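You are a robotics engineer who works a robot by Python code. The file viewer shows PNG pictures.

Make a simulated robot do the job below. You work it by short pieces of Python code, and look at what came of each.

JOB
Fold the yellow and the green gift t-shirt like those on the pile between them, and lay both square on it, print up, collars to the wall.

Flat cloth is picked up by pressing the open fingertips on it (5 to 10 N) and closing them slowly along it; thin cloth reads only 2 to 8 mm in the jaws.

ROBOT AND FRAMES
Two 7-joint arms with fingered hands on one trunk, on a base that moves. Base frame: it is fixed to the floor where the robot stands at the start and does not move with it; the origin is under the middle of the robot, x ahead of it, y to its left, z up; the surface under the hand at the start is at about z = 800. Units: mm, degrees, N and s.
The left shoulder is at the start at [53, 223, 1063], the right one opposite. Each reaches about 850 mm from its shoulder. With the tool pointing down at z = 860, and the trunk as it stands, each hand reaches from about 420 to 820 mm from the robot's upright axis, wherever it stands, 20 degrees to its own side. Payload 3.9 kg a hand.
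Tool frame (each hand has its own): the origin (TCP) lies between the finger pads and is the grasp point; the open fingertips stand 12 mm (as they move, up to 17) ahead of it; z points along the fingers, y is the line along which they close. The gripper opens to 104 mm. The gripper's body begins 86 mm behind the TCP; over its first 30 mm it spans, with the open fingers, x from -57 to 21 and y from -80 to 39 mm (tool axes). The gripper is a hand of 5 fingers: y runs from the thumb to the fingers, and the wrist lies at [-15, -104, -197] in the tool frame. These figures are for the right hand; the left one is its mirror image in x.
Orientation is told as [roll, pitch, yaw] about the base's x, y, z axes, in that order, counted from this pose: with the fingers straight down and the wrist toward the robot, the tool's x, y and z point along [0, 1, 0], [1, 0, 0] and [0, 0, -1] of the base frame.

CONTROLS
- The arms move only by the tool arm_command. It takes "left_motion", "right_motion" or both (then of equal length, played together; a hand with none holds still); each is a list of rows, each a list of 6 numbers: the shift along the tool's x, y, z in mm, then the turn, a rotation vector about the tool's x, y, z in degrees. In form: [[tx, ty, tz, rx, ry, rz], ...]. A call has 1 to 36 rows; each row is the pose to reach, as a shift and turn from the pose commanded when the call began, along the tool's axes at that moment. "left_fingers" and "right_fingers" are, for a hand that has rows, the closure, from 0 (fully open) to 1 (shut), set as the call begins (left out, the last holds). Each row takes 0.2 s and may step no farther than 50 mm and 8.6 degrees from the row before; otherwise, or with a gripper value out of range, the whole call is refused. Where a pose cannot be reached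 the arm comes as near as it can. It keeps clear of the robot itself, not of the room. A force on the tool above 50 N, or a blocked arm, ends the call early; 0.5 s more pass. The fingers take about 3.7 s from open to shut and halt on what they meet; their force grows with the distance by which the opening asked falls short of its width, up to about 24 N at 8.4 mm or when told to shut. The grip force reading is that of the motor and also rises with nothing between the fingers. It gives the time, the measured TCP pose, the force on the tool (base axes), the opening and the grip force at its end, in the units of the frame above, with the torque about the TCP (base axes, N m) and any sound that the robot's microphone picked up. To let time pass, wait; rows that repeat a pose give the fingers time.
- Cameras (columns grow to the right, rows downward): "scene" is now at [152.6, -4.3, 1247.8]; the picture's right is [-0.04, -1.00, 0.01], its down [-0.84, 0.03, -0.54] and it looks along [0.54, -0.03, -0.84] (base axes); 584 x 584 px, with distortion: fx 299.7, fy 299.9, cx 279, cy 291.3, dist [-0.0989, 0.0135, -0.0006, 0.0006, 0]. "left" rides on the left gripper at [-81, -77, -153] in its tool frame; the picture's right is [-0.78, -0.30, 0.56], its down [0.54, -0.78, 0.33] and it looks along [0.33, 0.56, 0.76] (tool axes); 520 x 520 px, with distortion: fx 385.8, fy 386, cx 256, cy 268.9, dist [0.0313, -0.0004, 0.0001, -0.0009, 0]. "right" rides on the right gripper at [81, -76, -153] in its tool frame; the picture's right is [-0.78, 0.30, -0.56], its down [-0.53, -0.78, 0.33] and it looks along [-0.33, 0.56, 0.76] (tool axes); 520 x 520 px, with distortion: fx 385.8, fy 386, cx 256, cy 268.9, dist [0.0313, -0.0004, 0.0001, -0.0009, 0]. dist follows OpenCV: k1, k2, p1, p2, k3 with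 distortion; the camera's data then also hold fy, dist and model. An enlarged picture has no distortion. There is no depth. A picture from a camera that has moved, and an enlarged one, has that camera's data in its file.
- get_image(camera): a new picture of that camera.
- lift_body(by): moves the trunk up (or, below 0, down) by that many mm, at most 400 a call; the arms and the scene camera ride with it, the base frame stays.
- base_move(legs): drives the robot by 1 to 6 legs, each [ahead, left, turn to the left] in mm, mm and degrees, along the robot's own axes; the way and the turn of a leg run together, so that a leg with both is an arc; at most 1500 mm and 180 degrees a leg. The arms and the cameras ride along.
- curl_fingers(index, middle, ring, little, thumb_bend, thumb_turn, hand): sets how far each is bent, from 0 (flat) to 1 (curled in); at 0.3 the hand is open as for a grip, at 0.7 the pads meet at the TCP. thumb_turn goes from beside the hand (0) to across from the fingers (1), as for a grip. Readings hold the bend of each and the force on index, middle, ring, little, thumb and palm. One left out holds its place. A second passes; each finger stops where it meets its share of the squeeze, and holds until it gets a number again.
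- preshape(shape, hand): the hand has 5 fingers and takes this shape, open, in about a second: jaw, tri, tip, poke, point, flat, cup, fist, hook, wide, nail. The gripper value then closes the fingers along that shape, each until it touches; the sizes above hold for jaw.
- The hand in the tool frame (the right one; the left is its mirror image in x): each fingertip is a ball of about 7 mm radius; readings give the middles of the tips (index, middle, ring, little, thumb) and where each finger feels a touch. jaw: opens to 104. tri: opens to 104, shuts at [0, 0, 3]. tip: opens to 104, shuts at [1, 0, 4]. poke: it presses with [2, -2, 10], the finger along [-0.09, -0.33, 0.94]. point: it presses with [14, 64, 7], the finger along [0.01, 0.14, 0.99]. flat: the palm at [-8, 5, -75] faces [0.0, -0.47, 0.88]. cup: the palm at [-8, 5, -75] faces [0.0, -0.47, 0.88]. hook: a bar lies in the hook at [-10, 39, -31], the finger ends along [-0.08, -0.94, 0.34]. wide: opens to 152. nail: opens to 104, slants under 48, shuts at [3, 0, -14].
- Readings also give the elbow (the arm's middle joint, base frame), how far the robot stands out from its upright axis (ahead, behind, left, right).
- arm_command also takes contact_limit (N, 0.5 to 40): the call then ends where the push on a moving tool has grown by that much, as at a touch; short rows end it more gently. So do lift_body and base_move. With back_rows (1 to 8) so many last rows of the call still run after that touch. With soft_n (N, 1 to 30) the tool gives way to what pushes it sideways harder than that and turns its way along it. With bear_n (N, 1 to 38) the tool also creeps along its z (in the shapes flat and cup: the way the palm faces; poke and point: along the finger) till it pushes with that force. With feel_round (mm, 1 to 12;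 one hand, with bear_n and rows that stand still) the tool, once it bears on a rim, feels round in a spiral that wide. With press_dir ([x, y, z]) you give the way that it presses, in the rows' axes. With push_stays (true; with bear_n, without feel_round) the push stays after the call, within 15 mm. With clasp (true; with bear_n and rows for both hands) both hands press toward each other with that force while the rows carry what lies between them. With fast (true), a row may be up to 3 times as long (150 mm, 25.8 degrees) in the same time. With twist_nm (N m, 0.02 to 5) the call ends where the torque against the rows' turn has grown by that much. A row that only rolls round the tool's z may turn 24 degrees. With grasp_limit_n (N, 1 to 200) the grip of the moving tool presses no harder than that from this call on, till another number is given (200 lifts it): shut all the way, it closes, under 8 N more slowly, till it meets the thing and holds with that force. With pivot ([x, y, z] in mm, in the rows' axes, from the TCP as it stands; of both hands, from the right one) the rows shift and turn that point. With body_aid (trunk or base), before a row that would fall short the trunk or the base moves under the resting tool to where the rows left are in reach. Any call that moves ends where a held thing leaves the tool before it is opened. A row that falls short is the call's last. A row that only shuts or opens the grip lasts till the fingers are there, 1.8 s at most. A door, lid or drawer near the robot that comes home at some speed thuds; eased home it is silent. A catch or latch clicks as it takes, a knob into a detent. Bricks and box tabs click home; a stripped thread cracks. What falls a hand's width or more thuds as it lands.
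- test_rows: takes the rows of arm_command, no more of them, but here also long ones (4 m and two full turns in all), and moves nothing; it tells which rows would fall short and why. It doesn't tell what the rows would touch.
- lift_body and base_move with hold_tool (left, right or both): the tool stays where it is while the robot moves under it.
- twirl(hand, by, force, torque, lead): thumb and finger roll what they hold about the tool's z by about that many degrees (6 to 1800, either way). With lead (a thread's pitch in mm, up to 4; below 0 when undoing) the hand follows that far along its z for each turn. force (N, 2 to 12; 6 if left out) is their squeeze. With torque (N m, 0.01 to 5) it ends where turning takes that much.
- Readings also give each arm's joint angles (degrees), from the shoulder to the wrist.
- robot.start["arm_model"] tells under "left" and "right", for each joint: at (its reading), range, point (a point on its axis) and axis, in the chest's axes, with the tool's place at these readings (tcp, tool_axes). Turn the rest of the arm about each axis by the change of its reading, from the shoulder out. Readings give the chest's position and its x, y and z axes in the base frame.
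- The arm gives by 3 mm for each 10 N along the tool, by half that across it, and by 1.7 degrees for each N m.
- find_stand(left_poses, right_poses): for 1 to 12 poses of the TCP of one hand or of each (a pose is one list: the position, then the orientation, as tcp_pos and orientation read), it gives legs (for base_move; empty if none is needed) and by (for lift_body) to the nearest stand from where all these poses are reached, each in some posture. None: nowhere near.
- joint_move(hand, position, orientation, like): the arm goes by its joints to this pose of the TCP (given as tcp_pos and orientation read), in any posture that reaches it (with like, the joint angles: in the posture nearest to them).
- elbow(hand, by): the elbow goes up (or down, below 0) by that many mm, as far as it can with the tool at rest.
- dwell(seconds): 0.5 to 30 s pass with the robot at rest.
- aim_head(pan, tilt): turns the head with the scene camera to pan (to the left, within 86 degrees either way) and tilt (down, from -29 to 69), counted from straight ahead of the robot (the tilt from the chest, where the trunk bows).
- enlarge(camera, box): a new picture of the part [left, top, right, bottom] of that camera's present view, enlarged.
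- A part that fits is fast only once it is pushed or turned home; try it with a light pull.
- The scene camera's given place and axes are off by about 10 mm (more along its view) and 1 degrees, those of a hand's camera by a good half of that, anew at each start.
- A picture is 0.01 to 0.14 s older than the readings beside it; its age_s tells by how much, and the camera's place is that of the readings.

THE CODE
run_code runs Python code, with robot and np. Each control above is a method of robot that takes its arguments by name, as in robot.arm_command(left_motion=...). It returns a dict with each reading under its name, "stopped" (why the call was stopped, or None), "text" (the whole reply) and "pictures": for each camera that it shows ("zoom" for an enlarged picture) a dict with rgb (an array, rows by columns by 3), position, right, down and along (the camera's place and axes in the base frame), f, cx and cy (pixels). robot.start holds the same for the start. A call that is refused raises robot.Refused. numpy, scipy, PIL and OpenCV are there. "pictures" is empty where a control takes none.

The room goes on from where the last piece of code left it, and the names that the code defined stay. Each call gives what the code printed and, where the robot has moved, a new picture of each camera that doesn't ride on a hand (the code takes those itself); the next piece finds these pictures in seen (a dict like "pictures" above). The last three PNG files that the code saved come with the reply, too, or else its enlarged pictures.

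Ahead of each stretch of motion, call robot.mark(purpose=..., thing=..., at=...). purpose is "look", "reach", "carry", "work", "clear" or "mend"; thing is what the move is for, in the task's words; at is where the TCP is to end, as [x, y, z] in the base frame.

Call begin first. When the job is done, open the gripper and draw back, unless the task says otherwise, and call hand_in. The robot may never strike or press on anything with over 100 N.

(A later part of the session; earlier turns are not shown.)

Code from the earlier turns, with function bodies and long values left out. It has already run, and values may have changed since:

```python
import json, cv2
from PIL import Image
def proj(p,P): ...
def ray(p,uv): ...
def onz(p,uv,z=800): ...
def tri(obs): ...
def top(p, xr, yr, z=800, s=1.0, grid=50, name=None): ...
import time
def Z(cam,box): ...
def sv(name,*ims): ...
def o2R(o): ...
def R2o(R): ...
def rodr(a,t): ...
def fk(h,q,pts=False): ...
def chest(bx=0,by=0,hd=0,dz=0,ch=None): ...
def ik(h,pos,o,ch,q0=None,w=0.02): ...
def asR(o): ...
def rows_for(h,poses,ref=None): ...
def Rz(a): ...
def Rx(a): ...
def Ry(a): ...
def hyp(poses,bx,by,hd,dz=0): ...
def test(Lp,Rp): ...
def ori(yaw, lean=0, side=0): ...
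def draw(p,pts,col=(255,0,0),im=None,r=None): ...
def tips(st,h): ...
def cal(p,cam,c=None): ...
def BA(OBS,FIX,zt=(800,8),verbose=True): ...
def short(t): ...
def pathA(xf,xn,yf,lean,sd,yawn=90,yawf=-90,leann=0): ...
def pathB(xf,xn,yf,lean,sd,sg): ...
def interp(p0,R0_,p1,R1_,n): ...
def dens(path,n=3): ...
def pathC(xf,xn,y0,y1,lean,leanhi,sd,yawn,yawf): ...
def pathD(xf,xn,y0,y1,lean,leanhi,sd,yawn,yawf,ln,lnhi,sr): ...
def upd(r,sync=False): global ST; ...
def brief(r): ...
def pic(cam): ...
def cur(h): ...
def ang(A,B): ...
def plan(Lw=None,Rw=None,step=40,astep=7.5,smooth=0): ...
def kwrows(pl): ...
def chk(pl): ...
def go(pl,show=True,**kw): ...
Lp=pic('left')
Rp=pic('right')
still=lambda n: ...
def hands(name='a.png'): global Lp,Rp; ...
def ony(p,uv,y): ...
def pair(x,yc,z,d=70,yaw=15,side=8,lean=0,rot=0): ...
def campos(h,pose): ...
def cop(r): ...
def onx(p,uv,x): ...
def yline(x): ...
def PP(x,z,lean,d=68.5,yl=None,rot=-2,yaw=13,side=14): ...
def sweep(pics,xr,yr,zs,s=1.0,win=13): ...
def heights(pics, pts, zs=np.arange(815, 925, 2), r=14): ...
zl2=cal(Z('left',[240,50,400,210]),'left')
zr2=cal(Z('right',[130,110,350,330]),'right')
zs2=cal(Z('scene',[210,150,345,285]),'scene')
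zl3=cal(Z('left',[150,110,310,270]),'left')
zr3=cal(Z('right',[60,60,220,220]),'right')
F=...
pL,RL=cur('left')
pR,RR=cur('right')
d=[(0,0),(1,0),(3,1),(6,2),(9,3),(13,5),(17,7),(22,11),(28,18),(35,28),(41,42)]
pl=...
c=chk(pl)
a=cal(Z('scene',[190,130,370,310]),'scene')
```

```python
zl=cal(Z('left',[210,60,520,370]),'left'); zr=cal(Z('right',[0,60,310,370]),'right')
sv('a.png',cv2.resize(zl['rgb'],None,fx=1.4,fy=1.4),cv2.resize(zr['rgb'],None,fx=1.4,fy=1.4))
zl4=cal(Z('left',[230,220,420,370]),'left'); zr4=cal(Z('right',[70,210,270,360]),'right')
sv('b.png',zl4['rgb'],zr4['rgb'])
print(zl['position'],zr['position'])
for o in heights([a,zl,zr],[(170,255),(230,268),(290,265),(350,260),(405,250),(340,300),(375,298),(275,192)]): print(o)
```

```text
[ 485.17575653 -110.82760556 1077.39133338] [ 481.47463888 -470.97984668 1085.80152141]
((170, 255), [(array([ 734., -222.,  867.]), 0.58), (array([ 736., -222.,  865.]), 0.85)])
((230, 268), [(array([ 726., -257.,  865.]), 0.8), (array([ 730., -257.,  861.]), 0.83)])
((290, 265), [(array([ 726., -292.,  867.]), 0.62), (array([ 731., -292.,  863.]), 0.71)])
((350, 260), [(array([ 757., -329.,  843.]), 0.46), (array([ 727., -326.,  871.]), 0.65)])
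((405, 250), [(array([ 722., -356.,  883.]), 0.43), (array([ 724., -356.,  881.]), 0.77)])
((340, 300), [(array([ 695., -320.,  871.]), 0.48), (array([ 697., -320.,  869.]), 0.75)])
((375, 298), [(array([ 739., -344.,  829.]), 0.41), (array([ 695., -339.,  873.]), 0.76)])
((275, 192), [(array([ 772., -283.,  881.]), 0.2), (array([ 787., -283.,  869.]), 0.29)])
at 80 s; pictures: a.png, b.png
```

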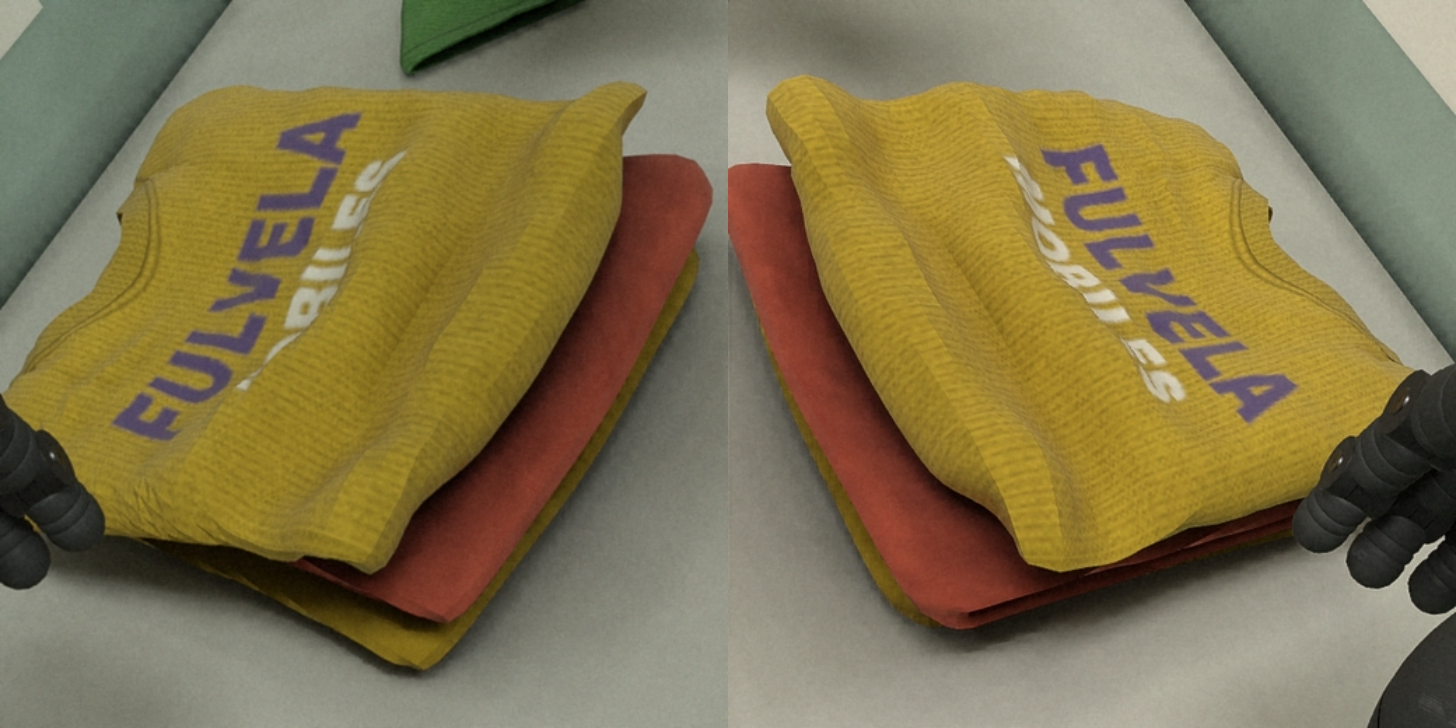

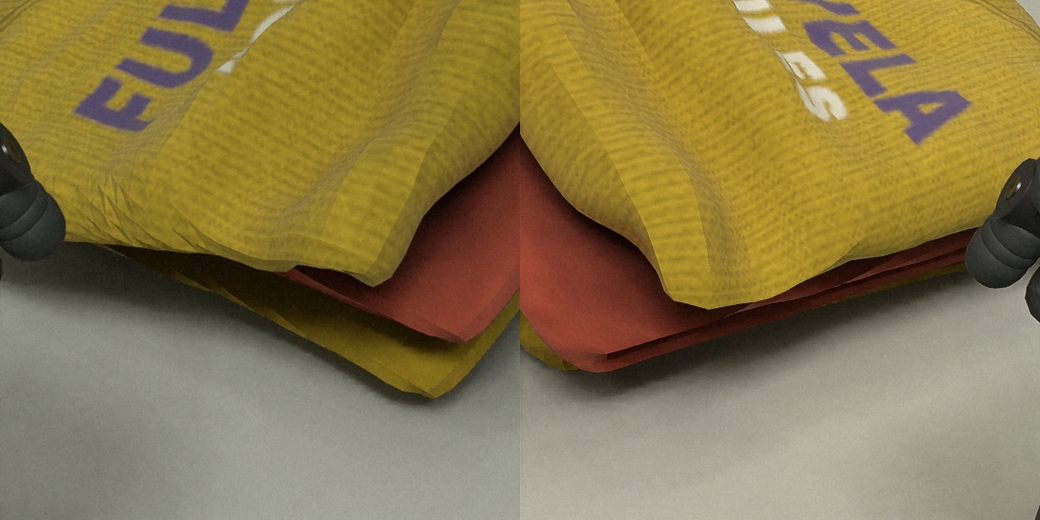

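```python
def fakecam(h,pose,like):
    p,R=pose; sg=-1 if h=='left' else 1
    q=dict(like); q['position']=np.array(p)+R@[81*sg,-76,-153]
    q['right']=R@[-0.78,0.30*sg,-0.56*sg]; q['down']=R@[-0.535*sg,-0.78,0.33]; q['along']=R@[-0.33*sg,0.56,0.76]; return q
PL=([850,-75,885],ori(-92,10,18)); PR=([870,-500,930],ori(45,10,-12))
pts=[[850,-180,860],[850,-400,860],[620,-190,860],[620,-390,860],[860,-290,840],[780,-175,850],[780,-400,850]]
print(proj(fakecam('left',PL,Lp),pts).round().tolist()); print(proj(fakecam('right',PR,Rp),pts).round().tolist())
pl=plan([PL],[PR],step=32); print(chk(pl))
```

```text
[[267.0, 237.0], [244.0, 124.0], [604.0, -104.0], [420.0, -86.0], [262.0, 187.0], [353.0, 179.0], [293.0, 79.0]]
[[-12.0, 19.0], [92.0, 255.0], [-1060.0, -321.0], [-1631.0, 334.0], [42.0, 147.0], [-150.0, -17.0], [-56.0, 278.0]]
left hand would fall short: row 9 (row 9: the arm is stretched; short by 7.0 mm and 1.0 degrees | right hand would fall short: row 5, 6, 7, 8, 9 (row 5: joint 7 at its end (1 is at the shoulder); short by 21.0 mm and 2.0 degrees
at 80 s; pictures: scene
```

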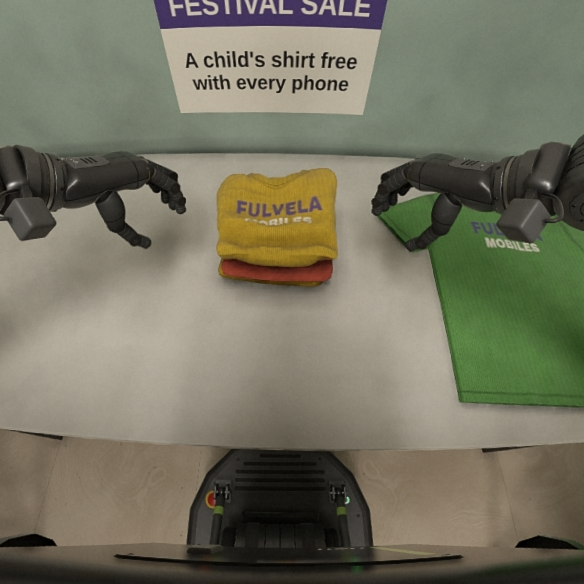

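```python
PL=([825,-85,888],ori(-88,10,20))
pl=plan([PL],None,step=32); print(chk(pl))
robot.mark(purpose='look',thing='yellow t-shirt on the pile, its left side and collar end',at=[825,-85,888])
r=go(pl); Lp=pic('left'); zl=cal(Z('left',[200,0,500,300]),'left')
sv('a.png',Lp['rgb'],cv2.resize(zl['rgb'],None,fx=1.5,fy=1.5))
```

```text
every row is in reach
t 82.4 stopped None
  left [825.3, -84.0, 886.9] [9.0, -20.0, -87.8] F [-0.1, 0.1, 0.6] w 52.4 g 0.1 ff [0.1, 0.0, 0.1, 0.1, 0.0, 0.0]
     q [84.9, 29.7, -52.4, 38.1, 114.2, -83.9, -86.2] el [499.0, 74.0, 1005.0]
  right [612.3, -456.2, 944.4] [4.9, -13.5, 36.5] F [-0.4, -0.1, -0.1] w 52.4 g 0.0 ff [0.0, 0.0, 0.0, 0.0, 0.0, 0.1]
     q [70.3, 63.4, -46.1, 129.7, -105.8, 63.8, -152.7] el [361.0, -807.0, 999.0]
  base [157.7, -301.8, -0.0] chest [175.8, -298.2, 1068.0] ["left joints allow a turn about the tool's z of: [10.0, -210.0]"]
at 82 s; pictures: scene, a.png
```

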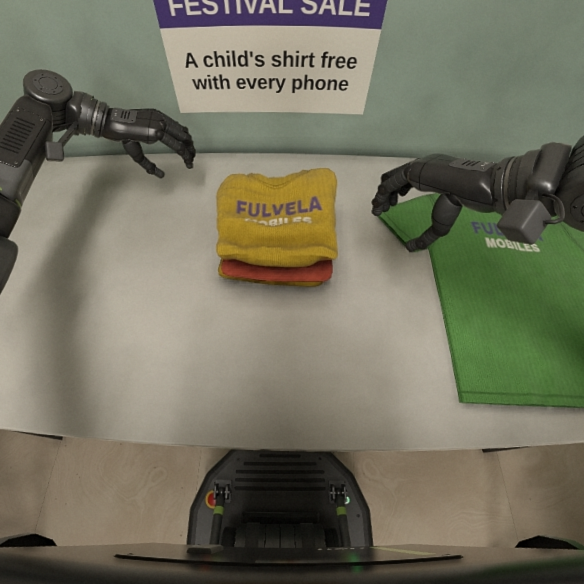

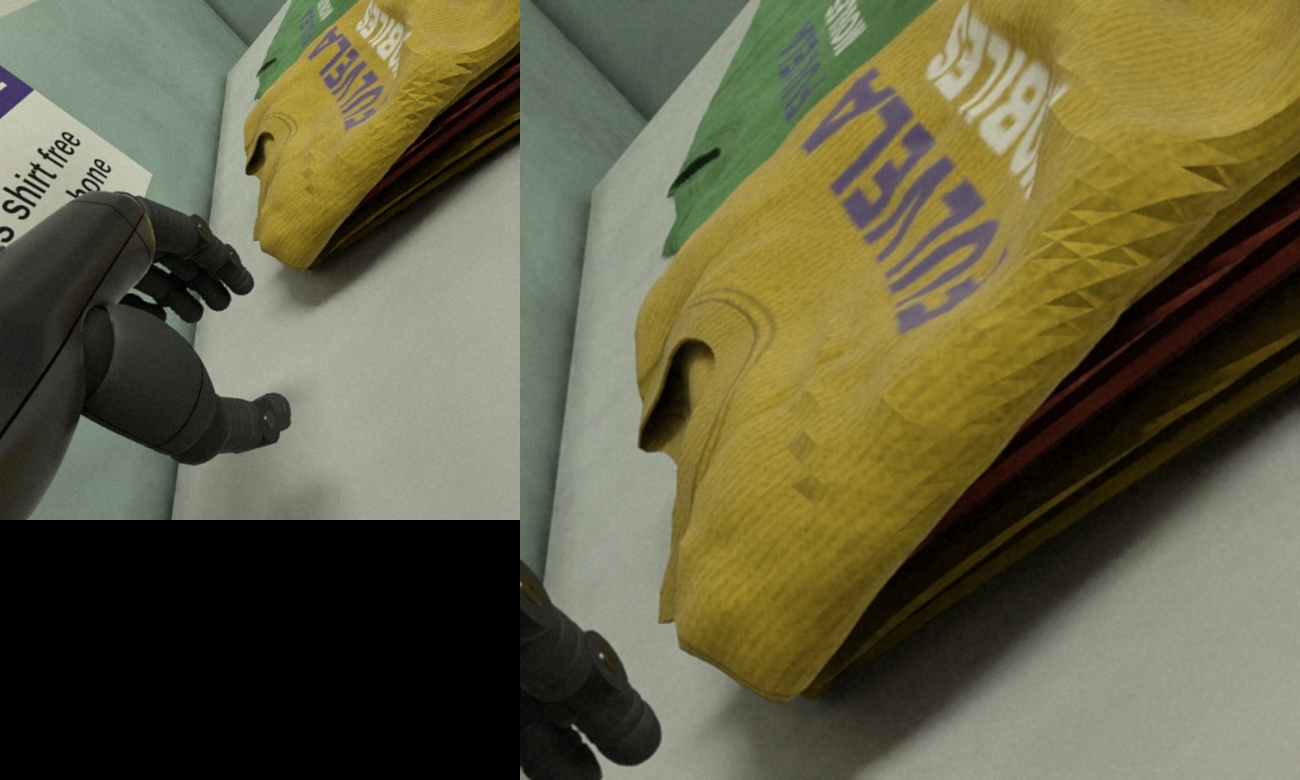

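```python
import shutil, os, scipy, importlib.util as iu
print([ (c,shutil.which(c)) for c in ['gcc','cc','g++','clang']], os.cpu_count(), np.__version__, scipy.__version__)
print({m:bool(iu.find_spec(m)) for m in ['numba','matplotlib']})
Ssc=pic('scene')
print(tri([(cal(zl,'left',np.zeros(6)),((672-520)/1.5,622/1.5)),(a,(204,149))]), tri([(cal(zl,'left',np.zeros(6)),((642-520)/1.5,447/1.5)),(a,(367,139))]))
```

```text
[('gcc', None), ('cc', None), ('g++', None), ('clang', None)] 2 2.3.5 1.16.1
{'numba': False, 'matplotlib': False}
(array([ 860.0107336 , -233.55575419,  843.90560537]), [1.047075898731889, 1.0470758987318387]) (array([ 862.02851069, -342.60131493,  852.64553751]), [0.4424179577716409, 0.4424179577716129])
at 82 s; pictures: none, as the robot has not moved
```

```python
import scipy.sparse as sp, copy
from scipy.spatial import cKDTree
class Cloth:
    def __init__(s,h=11.5,ell=16,th=5.5,mu=0.6,mut=0.5):
        half=[(0,184),(292,184),(281,220),(380,284),(456,152),(498,60),(488,30),(486,0)]
        poly=np.array(half+[(x,-y) for x,y in half[::-1][1:]],np.float32)
        dy=h*np.sqrt(3)/2; J=np.arange(-30,31); I=np.arange(-1,46); idx={}; P=[]; T=[]
        pos=lambda i,j:((i+0.5*(j%2))*h,j*dy)
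        def v(i,j):
            if (i,j) not in idx: idx[i,j]=len(P); P.append(pos(i,j))
            return idx[i,j]
        for j in J:
            for i in I:
                o=j%2
                for t in ([(i,j),(i+1,j),(i+o,j+1)],[(i+1,j),(i+1+o,j+1),(i+o,j+1)]):
                    c=np.mean([pos(*q) for q in t],0)
                    if cv2.pointPolygonTest(poly,(float(c[0]),float(c[1])),False)>=0: T.append([v(*q) for q in t])
        s.U=np.array(P); s.T=np.array(T); n=s.n=len(P); ed={}
        for t in T:
            for k in range(3): ed.setdefault(tuple(sorted((t[k],t[(k+1)%3]))),[]).append(t[(k+2)%3])
        E=np.array(list(ed)); m=len(E); s.h=h; s.th=th; s.mu=mu; s.mut=mut
        s.D=sp.csr_matrix((np.tile([1.,-1],m),(np.repeat(np.arange(m),2),E.ravel())),(m,n)); s.DT=s.D.T.tocsr()
        H=np.array([list(k)+o for k,o in ed.items() if len(o)==2]); K=sp.csr_matrix((np.tile([1.,1,-1,-1],len(H)),(np.repeat(np.arange(len(H)),4),H.ravel())),(len(H),n))
        s.m=0.866*h*h; s.KB=(K.T@K*(9810*ell**3*1.54/h**2)/s.m).tocsr(); s.k=1.5e8/s.m; s.kc=1.5e5
        s.X=np.c_[s.U,np.full(n,800+th/2)]; s.V=np.zeros((n,3)); s.tg=np.zeros((n,3)); s.ts=np.zeros((2*n,3)); s.box=None; s.grips=[]; s.balls=None; s.tb=np.zeros((n,3))
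        s.UC=s.U[s.T].mean(1)
    def contacts(s):
        X=s.X; A=X[s.T[:,0]]; e1=X[s.T[:,1]]-A; e2=X[s.T[:,2]]-A; N=np.cross(e1,e2); N/=np.linalg.norm(N,axis=1)[:,None]+1e-9
        pr=cKDTree(X).sparse_distance_matrix(cKDTree(A+(e1+e2)/3),10.5,output_type='ndarray'); i,t=pr['i'],pr['j']
        k=((s.U[i]-s.UC[t])**2).sum(1)>(1.5*s.h)**2; i,t=i[k],t[k]
        d=X[i]-A[t]; a_,b_=e1[t],e2[t]; dot=lambda p,q:np.einsum('ij,ij->i',p,q)
        aa,ab,bb,da,db=dot(a_,a_),dot(a_,b_),dot(b_,b_),dot(d,a_),dot(d,b_); de=aa*bb-ab*ab+1e-9
        u=(bb*da-ab*db)/de; w=(aa*db-ab*da)/de; W=np.clip(np.c_[1-u-w,u,w],0,None); W/=W.sum(1)[:,None]
        r=d-W[:,1:2]*a_-W[:,2:3]*b_; di=np.linalg.norm(r,axis=1); k=di<s.th+2.2
        i,t,W,r,di=i[k],t[k],W[k],r[k],di[k]
        vn=np.zeros((s.n,3))
        for c in range(3): np.add.at(vn,s.T[:,c],N)
        key=2*i+(dot(r,vn[i])>0); o=np.lexsort((di,key)); o=o[np.r_[True,np.diff(key[o])>0]] if len(o) else o
        i,t,W,r,di,key=i[o],t[o],W[o],r[o],di[o],key[o]; m=len(i)
        C=sp.csr_matrix((np.c_[np.ones(m),-W].ravel(),np.c_[i,s.T[t]].ravel(),np.arange(0,4*m+1,4)),(m,s.n))
        return C,C.T.tocsr(),r/(di[:,None]+1e-9),key
    def run(s,T,fn=None,dt=5e-4,damp=4):
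        dot=lambda p,q:np.einsum('ij,ij->i',p,q)
        def fric(ts,dv,Nn,fn_,mu,kc):
            ts=ts+dv*dt; ts-=dot(ts,Nn)[:,None]*Nn; L=np.sqrt(dot(ts,ts))*kc+1e-9; ts*=np.minimum(1,mu*fn_/L)[:,None]; return ts
        nb=int(round(T/dt/16))
        for b in range(nb):
            C,CT,Nn,key=s.contacts(); ts=s.ts[key]
            gi,gt,bl=fn((b+1)/nb) if fn else (None,None,None)
            if gi is not None: gv=(gt-s.X[gi])/(16*dt)
            X,V=s.X,s.V; gn=np.zeros((s.n,3)); gn[:,2]=1; g0=np.full(s.n,800+s.th/2)
            if s.box is not None:
                q=np.clip(X,s.box[0],s.box[1]); r=X-q; di=np.linalg.norm(r,axis=1); k=(di<X[:,2]-800)&(di>1e-6)
                gn[k]=r[k]/di[k,None]; g0[k]=dot(q[k],gn[k])+s.th/2; k=di<=1e-6; g0[k]=s.box[1][2]+s.th/2
            bi=None
            if bl is not None:
                BP,BV,br=bl; dd,jj=cKDTree(BP).query(X); bi=np.nonzero(dd<br+s.th/2+3)[0]; bp=BP[jj[bi]].copy(); bv=BV[jj[bi]]; tb=s.tb[bi]
            for it in range(16):
                d=s.D@(X+V*2e-4); L=np.sqrt(dot(d,d)); e=L-s.h; f=s.k*np.where(e>0,e,e*0.15)/L
                Aa=-(s.DT@(d*f[:,None]))-s.KB@(X+V*3e-3); Aa[:,2]-=9810
                dv=C@V; pen=s.th-dot(C@X,Nn); fn_=np.where(pen>0,np.maximum(0,s.kc*pen-150*dot(dv,Nn)),0)
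                ts=fric(ts,dv,Nn,fn_,s.mu,s.kc); Aa+=CT@(fn_[:,None]*Nn-s.kc*ts)
                pen=g0-dot(X,gn); fg=np.where(pen>0,np.maximum(0,3*s.kc*pen-300*dot(V,gn)),0)
                s.tg=fric(s.tg,V,gn,fg,s.mut,2*s.kc); Aa+=fg[:,None]*gn-2*s.kc*s.tg
                if bi is not None and len(bi):
                    bp+=bv*dt; r=X[bi]-bp; di=np.sqrt(dot(r,r)); bn=r/di[:,None]; fb=np.maximum(0,2*s.kc*(br+s.th/2-di))
                    tb=fric(tb,V[bi]-bv,bn,fb,0.9,s.kc); Aa[bi]+=fb[:,None]*bn-s.kc*tb
                V*=1-damp*dt; V+=Aa*dt
                if gi is not None: V[gi]=gv
                X+=V*dt
            s.ts[:]=0; s.ts[key]=ts; s.tb[:]=0
            if bi is not None: s.tb[bi]=tb
    def show(s,view='top',c=None,w=300,hh=330,sc=1.0):
        X=s.X; c=np.array(c if c is not None else (X.max(0)+X.min(0))/2)
        B={'top':[[0,-1,0],[-1,0,0],[0,0,1]],'front':[[0,-1,0],[0,0,-1],[-1,0,0]],'back':[[0,1,0],[0,0,-1],[1,0,0]],'left':[[-1,0,0],[0,0,-1],[0,1,0]],'bot':[[0,-1,0],[-1,0,0],[0,0,-1]]}[view]
        Q=(X-c)@np.array(B,float).T; im=np.full((hh,w,3),200,np.uint8); P=Q[s.T]; N=np.cross(P[:,1]-P[:,0],P[:,2]-P[:,0]); N/=np.linalg.norm(N,axis=1)[:,None]+1e-9
        sh=0.35+0.65*np.abs(N@np.array([.35,.35,.87])); col=np.tile([220.,180,40],(len(P),1)); u=s.UC
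        col[(np.abs(u[:,1])>96)]=[230,130,40]; col[(np.abs(u[:,1])>184)]=[90,170,220]; col[(np.abs(u[:,1])<80)&(u[:,0]>345)&(u[:,0]<380)]=[110,70,160]
        for t in np.argsort(P[:,:,2].mean(1)): cv2.fillConvexPoly(im,np.round((P[t,:,:2]*sc+[w/2,hh/2])*8).astype(np.int32),tuple(int(v) for v in col[t]*sh[t]),8,3)
        return im
def patch(c,ctr,half):
    return np.nonzero((np.abs(c.X[:,0]-ctr[0])<=half[0])&(np.abs(c.X[:,1]-ctr[1])<=half[1]))[0]
def mover(c,gi,path):
    X0=c.X[gi].copy(); path=np.array(path,float); L=np.r_[0,np.cumsum(np.linalg.norm(np.diff(path,axis=0),axis=1))]
    def fn(t):
        t=0.5*(t+t*t*(3-2*t)); return gi,X0+np.array([np.interp(t*L[-1],L,path[:,k]) for k in range(3)]),None
    return fn
def pinch(c,groups,T=0.5):
    gi=np.concatenate([g for g,_ in groups]); X0=c.X[gi].copy(); d=np.concatenate([np.tile(v,(len(g),1)) for g,v in groups])
    c.run(T,lambda t:(gi,X0+d*t,None)); return gi
def simJ(c):
    G=[]
    for x in (30,445):
        G+=[(patch(c,(x+4,96-34),(14,6)),[0,27,0]),(patch(c,(x,96+34),(9,6)),[0,-27,0])]
    c.X[:,2]+=4*np.exp(-((c.U[:,1]-96)/14)**2)
    gi=pinch(c,G)
    c.run(1.6,mover(c,gi,[[0,0,0],[0,0,365]])); c.run(0.3,mover(c,gi,[[0,0,0],[0,-1,0]]))
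    c.run(1.6,mover(c,gi,[[0,0,0],[0,-30,2],[0,-222,-203]]))
    ys=c.X[(c.U[:,1]<-175)&(c.U[:,0]<200),1].mean(); dy=ys+85-c.X[gi,1].mean()
    c.run(1.5,mover(c,gi,[[0,0,0],[0,22,-6],[0,dy*0.63,-80],[0,dy,-150]])); c.run(0.6)
t0=time.time(); C0=Cloth(); print(C0.n); C0.run(0.2); print(time.time()-t0)
simJ(C0); print(time.time()-t0, C0.X.min(0).round(),C0.X.max(0).round())
sv('a.png',C0.show('top',hh=540),C0.show('bot',hh=540),C0.show('front',hh=540))
```

```text
1811
0.24800848960876465
6.3537726402282715 [  -7. -120.  802.] [501.  80. 822.]
at 82 s; pictures: a.png
```

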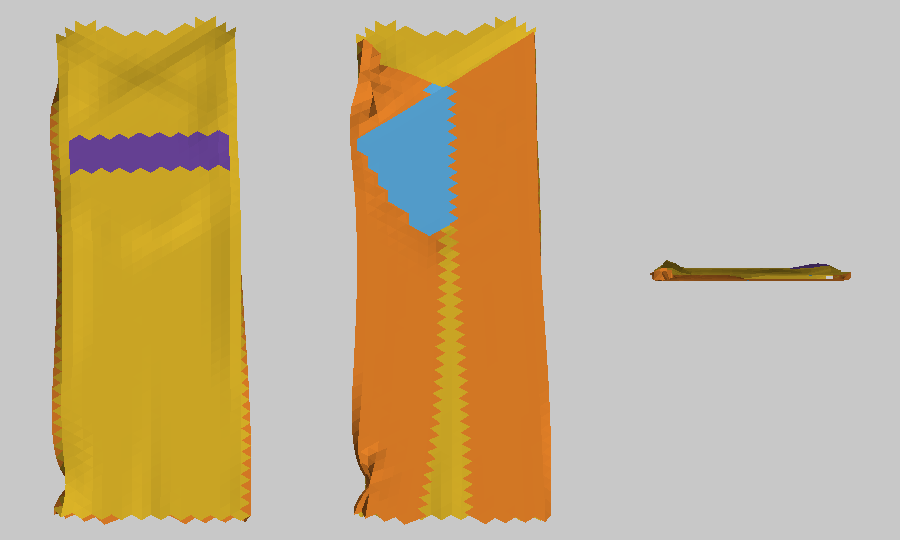

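```python
def simHalf(C,d,xm=240,gap=9,lay=True,hw=(8,16),x0=262):
    c=copy.deepcopy(C); k=np.abs(c.X[:,0]-xm)<20; yc=(c.X[k,1].max()+c.X[k,1].min())/2; G=[]
    c.X[:,2]+=5*np.exp(-((c.X[:,0]-xm)/16)**2)
    for sg in ([1,-1] if d else [1]):
        G+=[(patch(c,(xm-38,yc+sg*d),(6,hw[0])),[38-gap-4,0,0]),(patch(c,(xm+38,yc+sg*(d+6)),(6,hw[1])),[-(38-gap-4),0,0])]
    gi=pinch(c,G,0.7); c.run(1.6,mover(c,gi,[[0,0,0],[0,0,275]])); c.run(2.0,mover(c,gi,[[0,0,0],[0.1,0,0]]))
    ims=[c.show('back'),c.show('left',w=160)]
    g=c.X[gi].mean(0); xe=g[0]-x0; c.box=(np.array([xe-28,yc-92,700]),np.array([xe+200,yc+92,835]))
    z0=g[2]
    c.run(2.6,mover(c,gi,[[0,0,0],[-28,0,1040-z0],[-65,0,1022-z0],[-x0,0,856-z0]])); c.run(0.8)
    c.yc=yc; c.xe=xe
    ims+=[c.show('top'),c.show('bot'),c.show('left')]
    return c,np.hstack(ims)
def widths(c):
    x0=c.X[:,0].min(); out=[]
    for a_ in range(0,260,40):
        k=(c.X[:,0]>=x0+a_)&(c.X[:,0]<x0+a_+40)
        if k.any(): out.append(int(np.ptp(c.X[k,1])))
    return out,'len',int(np.ptp(c.X[:,0])),'zmax',int(c.X[:,2].max())
RES={}; ims=[]
for d in [66,42,28]:
    RES[d],im=simHalf(C0,d); ims.append(im); print(d,widths(RES[d]))
Image.fromarray(np.vstack(ims)).save('a.png')
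```

```text
66 ([190, 205, 220, 237, 246, 249, 213], 'len', 260, 'zmax', 865)
42 ([187, 194, 201, 209, 209, 201, 199], 'len', 256, 'zmax', 869)
28 ([187, 186, 186, 183, 180, 178, 173], 'len', 259, 'zmax', 876)
at 82 s; pictures: a.png
```

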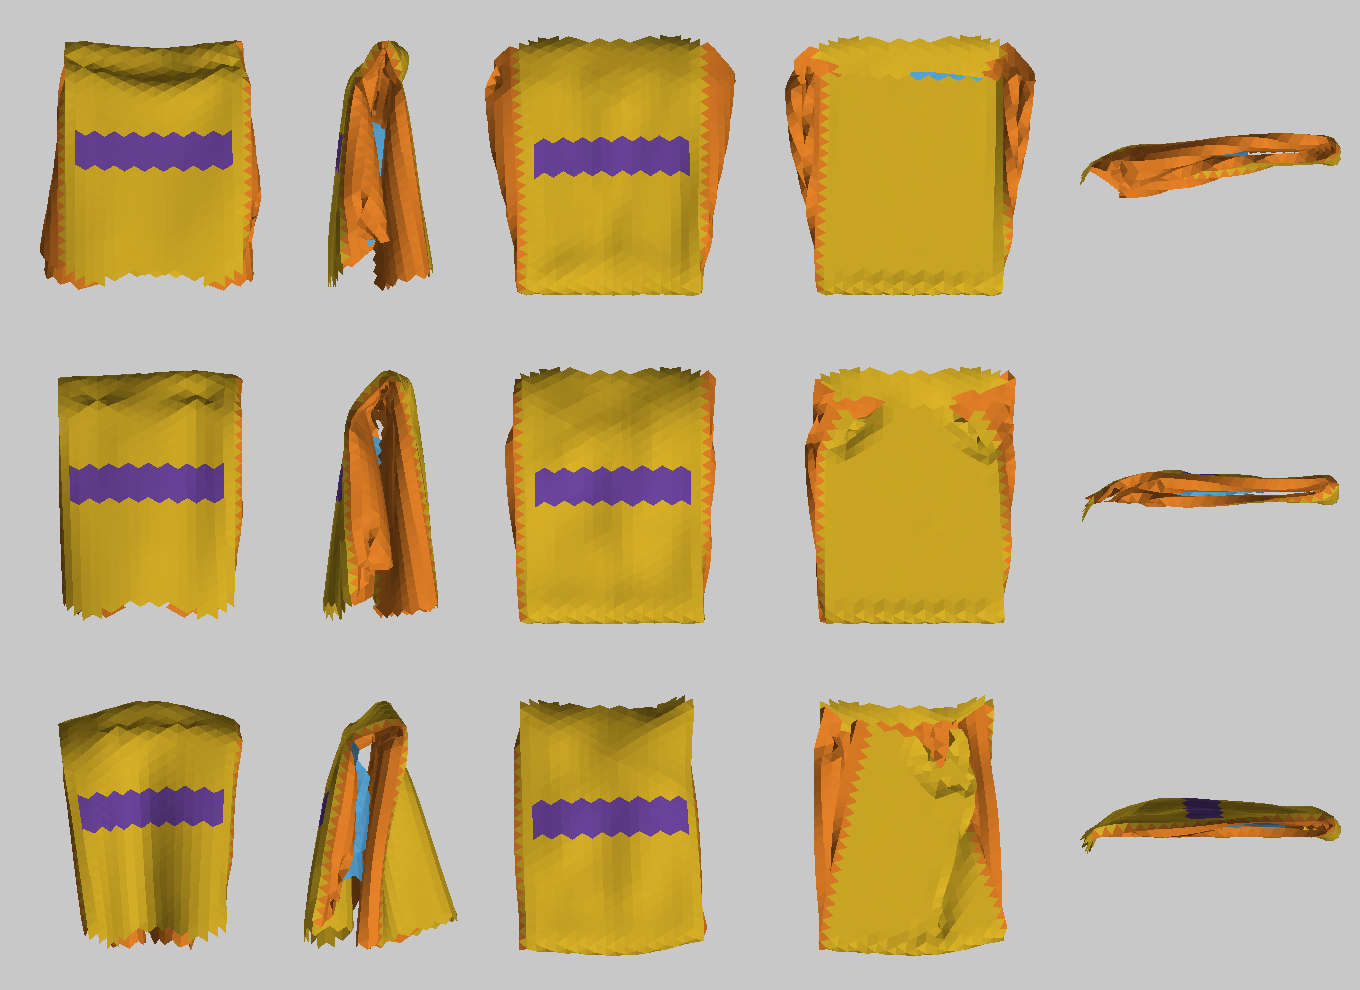

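```python
def rigid(c,gi,path,angs,ctr=None):
    X0=c.X[gi].copy(); ctr=X0.mean(0) if ctr is None else ctr; path=np.array(path,float); L=np.r_[0,np.cumsum(np.linalg.norm(np.diff(path,axis=0),axis=1))]
    def fn(t):
        t=0.5*(t+t*t*(3-2*t)); u=t*L[-1]
        return gi,ctr+(X0-ctr)@Ry(np.interp(u,L,angs)).T+np.array([np.interp(u,L,path[:,k]) for k in range(3)]),None
    return fn
def simRehang(C,d,dep=25,x0=262):
    c=copy.deepcopy(C); xa=c.X[:,0].min(); yc=c.yc
    gi=np.concatenate([patch(c,(xa+dep,yc+sg*d),(7,11)) for sg in ([1,-1] if d else [1])]); z0=c.X[gi,2].mean(); xg=c.X[gi,0].mean()
    c.run(2.0,rigid(c,gi,[[0,0,0],[60,0,90],[190,0,225],[x0,0,1085-z0]],[0,30,65,70])); c.run(1.5,mover(c,gi,[[0,0,0],[0.1,0,0]]))
    ims=[c.show('back'),c.show('left',w=160)]; z1=c.X[gi,2].mean()
    c.run(2.6,rigid(c,gi,[[0,0,0],[-28,0,1048-z1],[-65,0,1030-z1],[-x0,0,858-z1]],[0,0,0,-30])); c.run(0.8)
    return c,np.hstack(ims+[c.show('top'),c.show('bot'),c.show('left')])
ims=[]
for d,dep in [(40,25),(28,25),(28,42)]:
    c,im=simRehang(RES[66],d,dep); ims.append(im); print(d,dep,widths(c))
Image.fromarray(np.vstack(ims)).save('a.png')
```

```text
40 25 ([187, 204, 220, 233, 239, 237, 218], 'len', 258, 'zmax', 867)
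28 25 ([186, 203, 216, 225, 223, 222, 221], 'len', 261, 'zmax', 866)
28 42 ([187, 198, 212, 221, 221, 222, 221], 'len', 260, 'zmax', 871)
at 82 s; pictures: a.png
```

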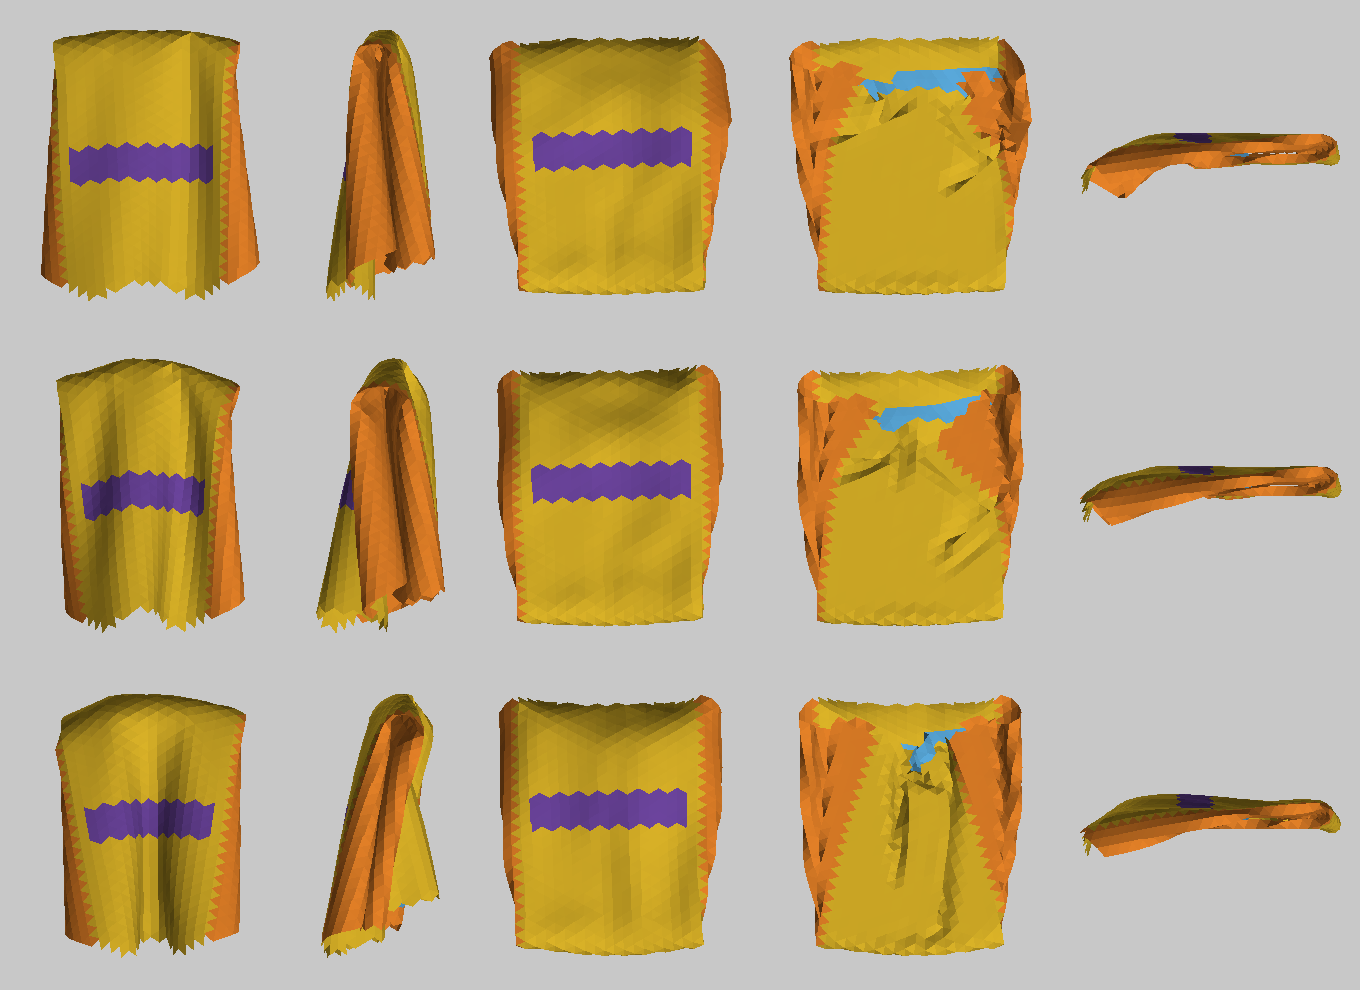

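```python
def paddle(alpha,sg,n=3):
    d=np.array([0,sg*np.sin(np.radians(alpha)),np.cos(np.radians(alpha))])
    return np.array([[x,0,0]+d*t for x in np.arange(-(n-1)*8.5,(n-1)*8.5+1,5.6) for t in np.arange(0,50,5)])
def sweepballs(c,B,path,T,sgs):
    path=np.array(path,float); L=np.r_[0,np.cumsum(np.linalg.norm(np.diff(path,axis=0),axis=1))]; nb=int(round(T/5e-4/16))
    def at(t):
        p=np.array([np.interp(t*L[-1],L,path[:,k]) for k in range(3)])
        return np.concatenate([b+[p[0],c.yc+sg*p[1],p[2]] for b,sg in zip(B,sgs)])
    def fn(t):
        a_,b_=at(t-1/nb),at(t); return None,None,(a_,(b_-a_)/8e-3,7)
    c.run(T,fn)
def xsec(c,x,w=300,hh=110,sc=1.0,ctr=None):
    im=np.full((hh,w,3),235,np.uint8); P=c.X[c.T]; ctr=ctr or (c.yc,845)
    f=lambda p:(int((-(p[1]-ctr[0])*sc+w/2)*8),int((-(p[2]-ctr[1])*sc+hh/2)*8))
    if c.box is not None: cv2.rectangle(im,f(c.box[0]*[1,1,0]+[0,0,800]),f(c.box[1]),(200,90,90),-1,8,3)
    for t in np.nonzero((P[:,:,0].min(1)<x)&(P[:,:,0].max(1)>x))[0]:
        q=[]
        for k in range(3):
            a_,b_=P[t,k],P[t,(k+1)%3]
            if (a_[0]-x)*(b_[0]-x)<0: q.append(a_+(b_-a_)*(x-a_[0])/(b_[0]-a_[0]))
        u=c.UC[t]; col=(0,90,200) if abs(u[1])>184 else ((0,130,0) if u[0]<240 else ((200,90,0) if abs(u[1])>96 else (0,0,0)))
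        if len(q)==2: cv2.line(im,f(q[0]),f(q[1]),col,1,cv2.LINE_AA,3)
    return im
base=RES[66]; xt=base.X[:,0].min()+195
ims=[np.vstack([base.show('top'),xsec(base,xt)])]
for name,al,path in [('push',0,[(150,842),(100,842),(150,842)]),('pushdown',0,[(150,860),(130,860),(100,835),(150,835)]),('under',60,[(150,820),(115,820),(102,845),(80,848),(150,848)]),('poke',70,[(150,846),(75,846),(150,846)]),('over',-35,[(150,835),(102,835),(150,835)]),('liftin',45,[(150,815),(108,815),(102,850),(85,875),(120,915)]),('deep',70,[(150,822),(108,822),(100,847),(50,849),(150,849)])]:
    c=copy.deepcopy(base); sweepballs(c,[paddle(al,1),paddle(al,-1)],[(xt,y,z) for y,z in path],2.0,[1,-1]); c.run(0.6)
    print(name,widths(c)); ims.append(np.vstack([c.show('top'),xsec(c,xt)]))
Image.fromarray(np.vstack([np.hstack(ims[:4]),np.hstack(ims[4:])])).save('a.png')
```

```text
push ([190, 205, 220, 236, 245, 247, 212], 'len', 260, 'zmax', 865)
pushdown ([190, 205, 221, 237, 246, 251, 212], 'len', 260, 'zmax', 865)
under ([190, 205, 221, 234, 240, 247, 226], 'len', 260, 'zmax', 864)
poke ([191, 209, 225, 239, 249, 255, 209], 'len', 260, 'zmax', 864)
over ([190, 205, 220, 237, 244, 244, 221], 'len', 260, 'zmax', 865)
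liftin ([190, 207, 225, 239, 247, 250, 222], 'len', 258, 'zmax', 864)
deep ([190, 207, 222, 232, 236, 235, 204], 'len', 258, 'zmax', 873)
at 82 s; pictures: a.png
```

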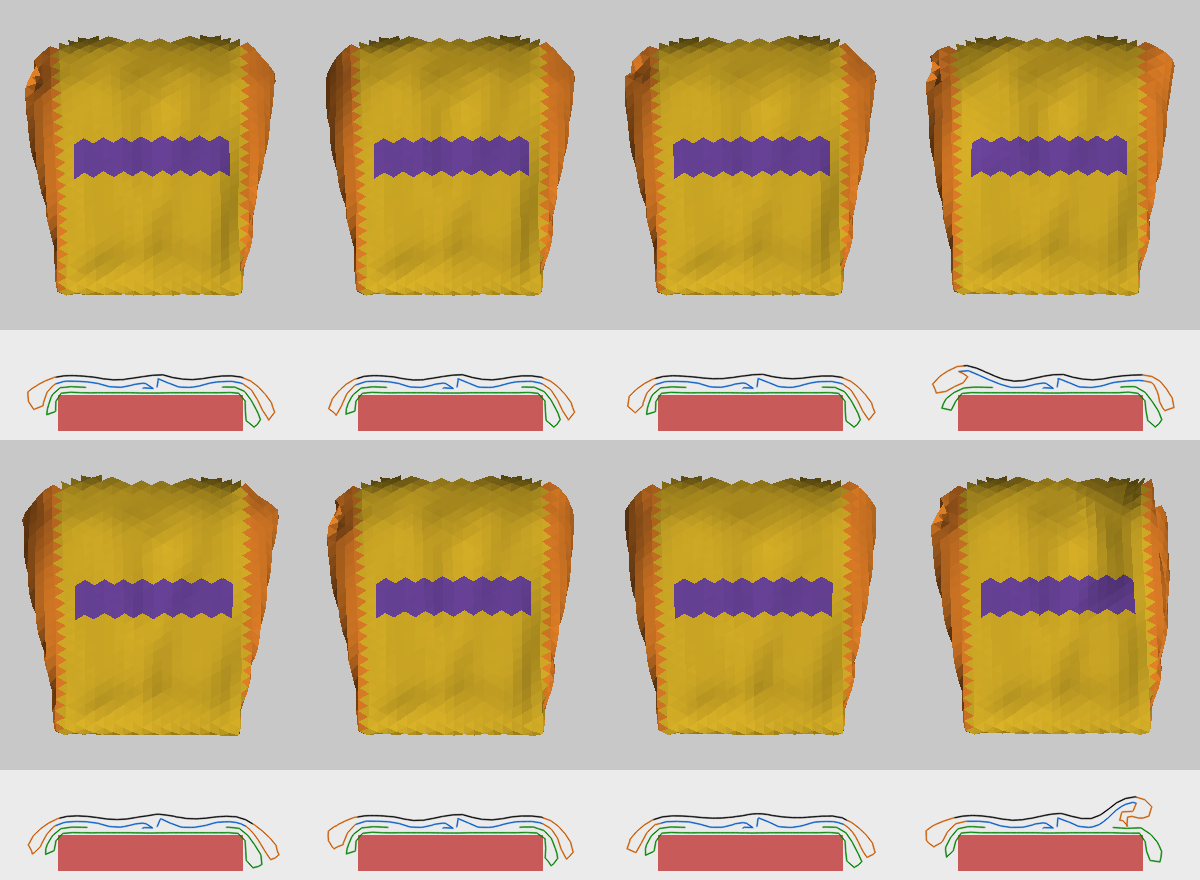

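```python
def upatch(c,u,r): return np.nonzero(((c.U-u)**2).sum(1)<r*r)[0]
def simNeck(C,uy,amax,ux=478,slack=0.97):
    c=copy.deepcopy(C); gi=np.concatenate([upatch(c,(ux,sg*uy),13) for sg in (1,-1)]); g=c.X[gi].mean(0); xa=c.X[:,0].min()+8
    R=(ux-240-8)*slack; hp=np.array([xa,g[1],850.])
    an=np.linspace(8,amax,7); P=[np.zeros(3)]+[hp+R*np.array([np.cos(np.radians(t)),0,np.sin(np.radians(t))])-g for t in an]
    c.run(1.6,rigid(c,gi,P,np.r_[0,-an-25])); c.run(1.0,mover(c,gi,[[0,0,0],[0.1,0,0]])); ims=[c.show('back'),c.show('left')]
    P2=[p-P[-1] for p in P[::-1][:-1]]+[hp+[R+4,0,2]-g-P[-1]]
    c.run(1.8,rigid(c,gi,P2,np.r_[amax-an[::-1],amax])); c.run(0.8)
    return c,np.hstack(ims+[c.show('top'),c.show('bot')])
ims=[]
for uy,am in [(55,40),(55,75),(85,75)]:
    c,im=simNeck(base,uy,am,478 if uy<70 else 470); ims.append(im); print(uy,am,widths(c))
Image.fromarray(np.vstack(ims)).save('a.png')
```

```text
55 40 ([190, 209, 227, 241, 251, 259, 222], 'len', 260, 'zmax', 864)
55 75 ([196, 224, 241, 253, 258, 258, 197], 'len', 258, 'zmax', 866)
85 75 ([215, 245, 270, 284, 292, 293, 204], 'len', 263, 'zmax', 864)
at 82 s; pictures: a.png
```

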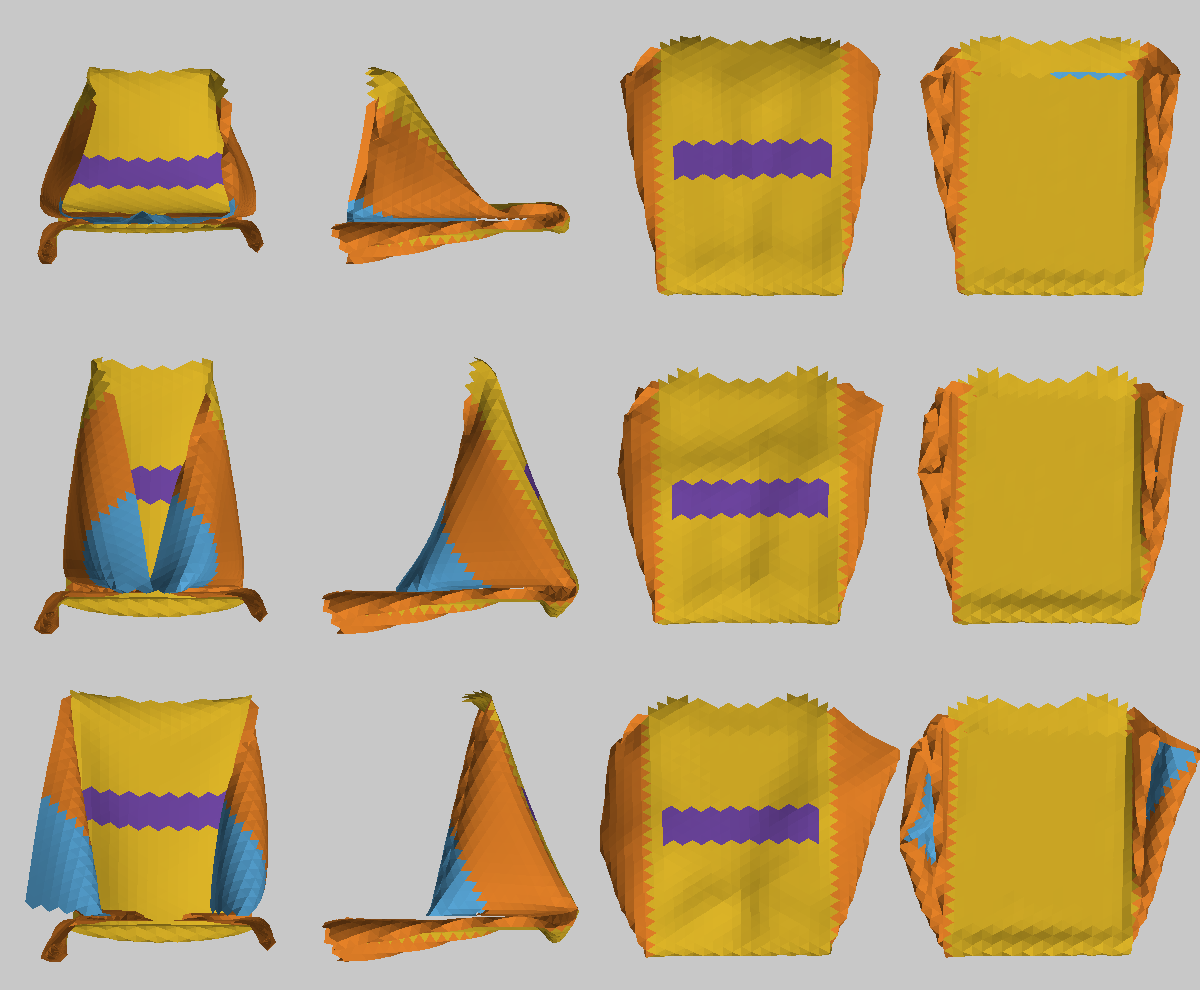

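```python
ims=[]; CS={}
for ell,mu in [(20,0.6),(24,0.6),(20,0.35)]:
    C=Cloth(ell=ell,mu=mu,mut=min(mu,0.5)); C.run(0.2); simJ(C); CS[ell,mu]=C
    row=[]
    for d in [66,45]:
        c,im=simHalf(C,d); RES[ell,mu,d]=c; print(ell,mu,d,'strip',np.ptp(C.X,axis=0).round(),widths(c)); row.append(im[:,300:1060])
    ims.append(np.hstack(row))
Image.fromarray(np.vstack(ims)).save('a.png')
```

```text
20 0.6 66 strip [507. 201.  16.] ([190, 209, 222, 240, 255, 263, 234], 'len', 262, 'zmax', 869)
20 0.6 45 strip [507. 201.  16.] ([187, 194, 206, 219, 229, 237, 217], 'len', 260, 'zmax', 868)
24 0.6 66 strip [507. 196.  20.] ([194, 213, 226, 248, 271, 283, 236], 'len', 268, 'zmax', 874)
24 0.6 45 strip [507. 196.  20.] ([188, 197, 207, 219, 231, 243, 217], 'len', 262, 'zmax', 873)
20 0.35 66 strip [507. 201.  14.] ([192, 212, 231, 249, 261, 272, 222], 'len', 262, 'zmax', 868)
20 0.35 45 strip [507. 201.  14.] ([194, 206, 214, 223, 232, 245, 226], 'len', 262, 'zmax', 866)
at 82 s; pictures: a.png
```

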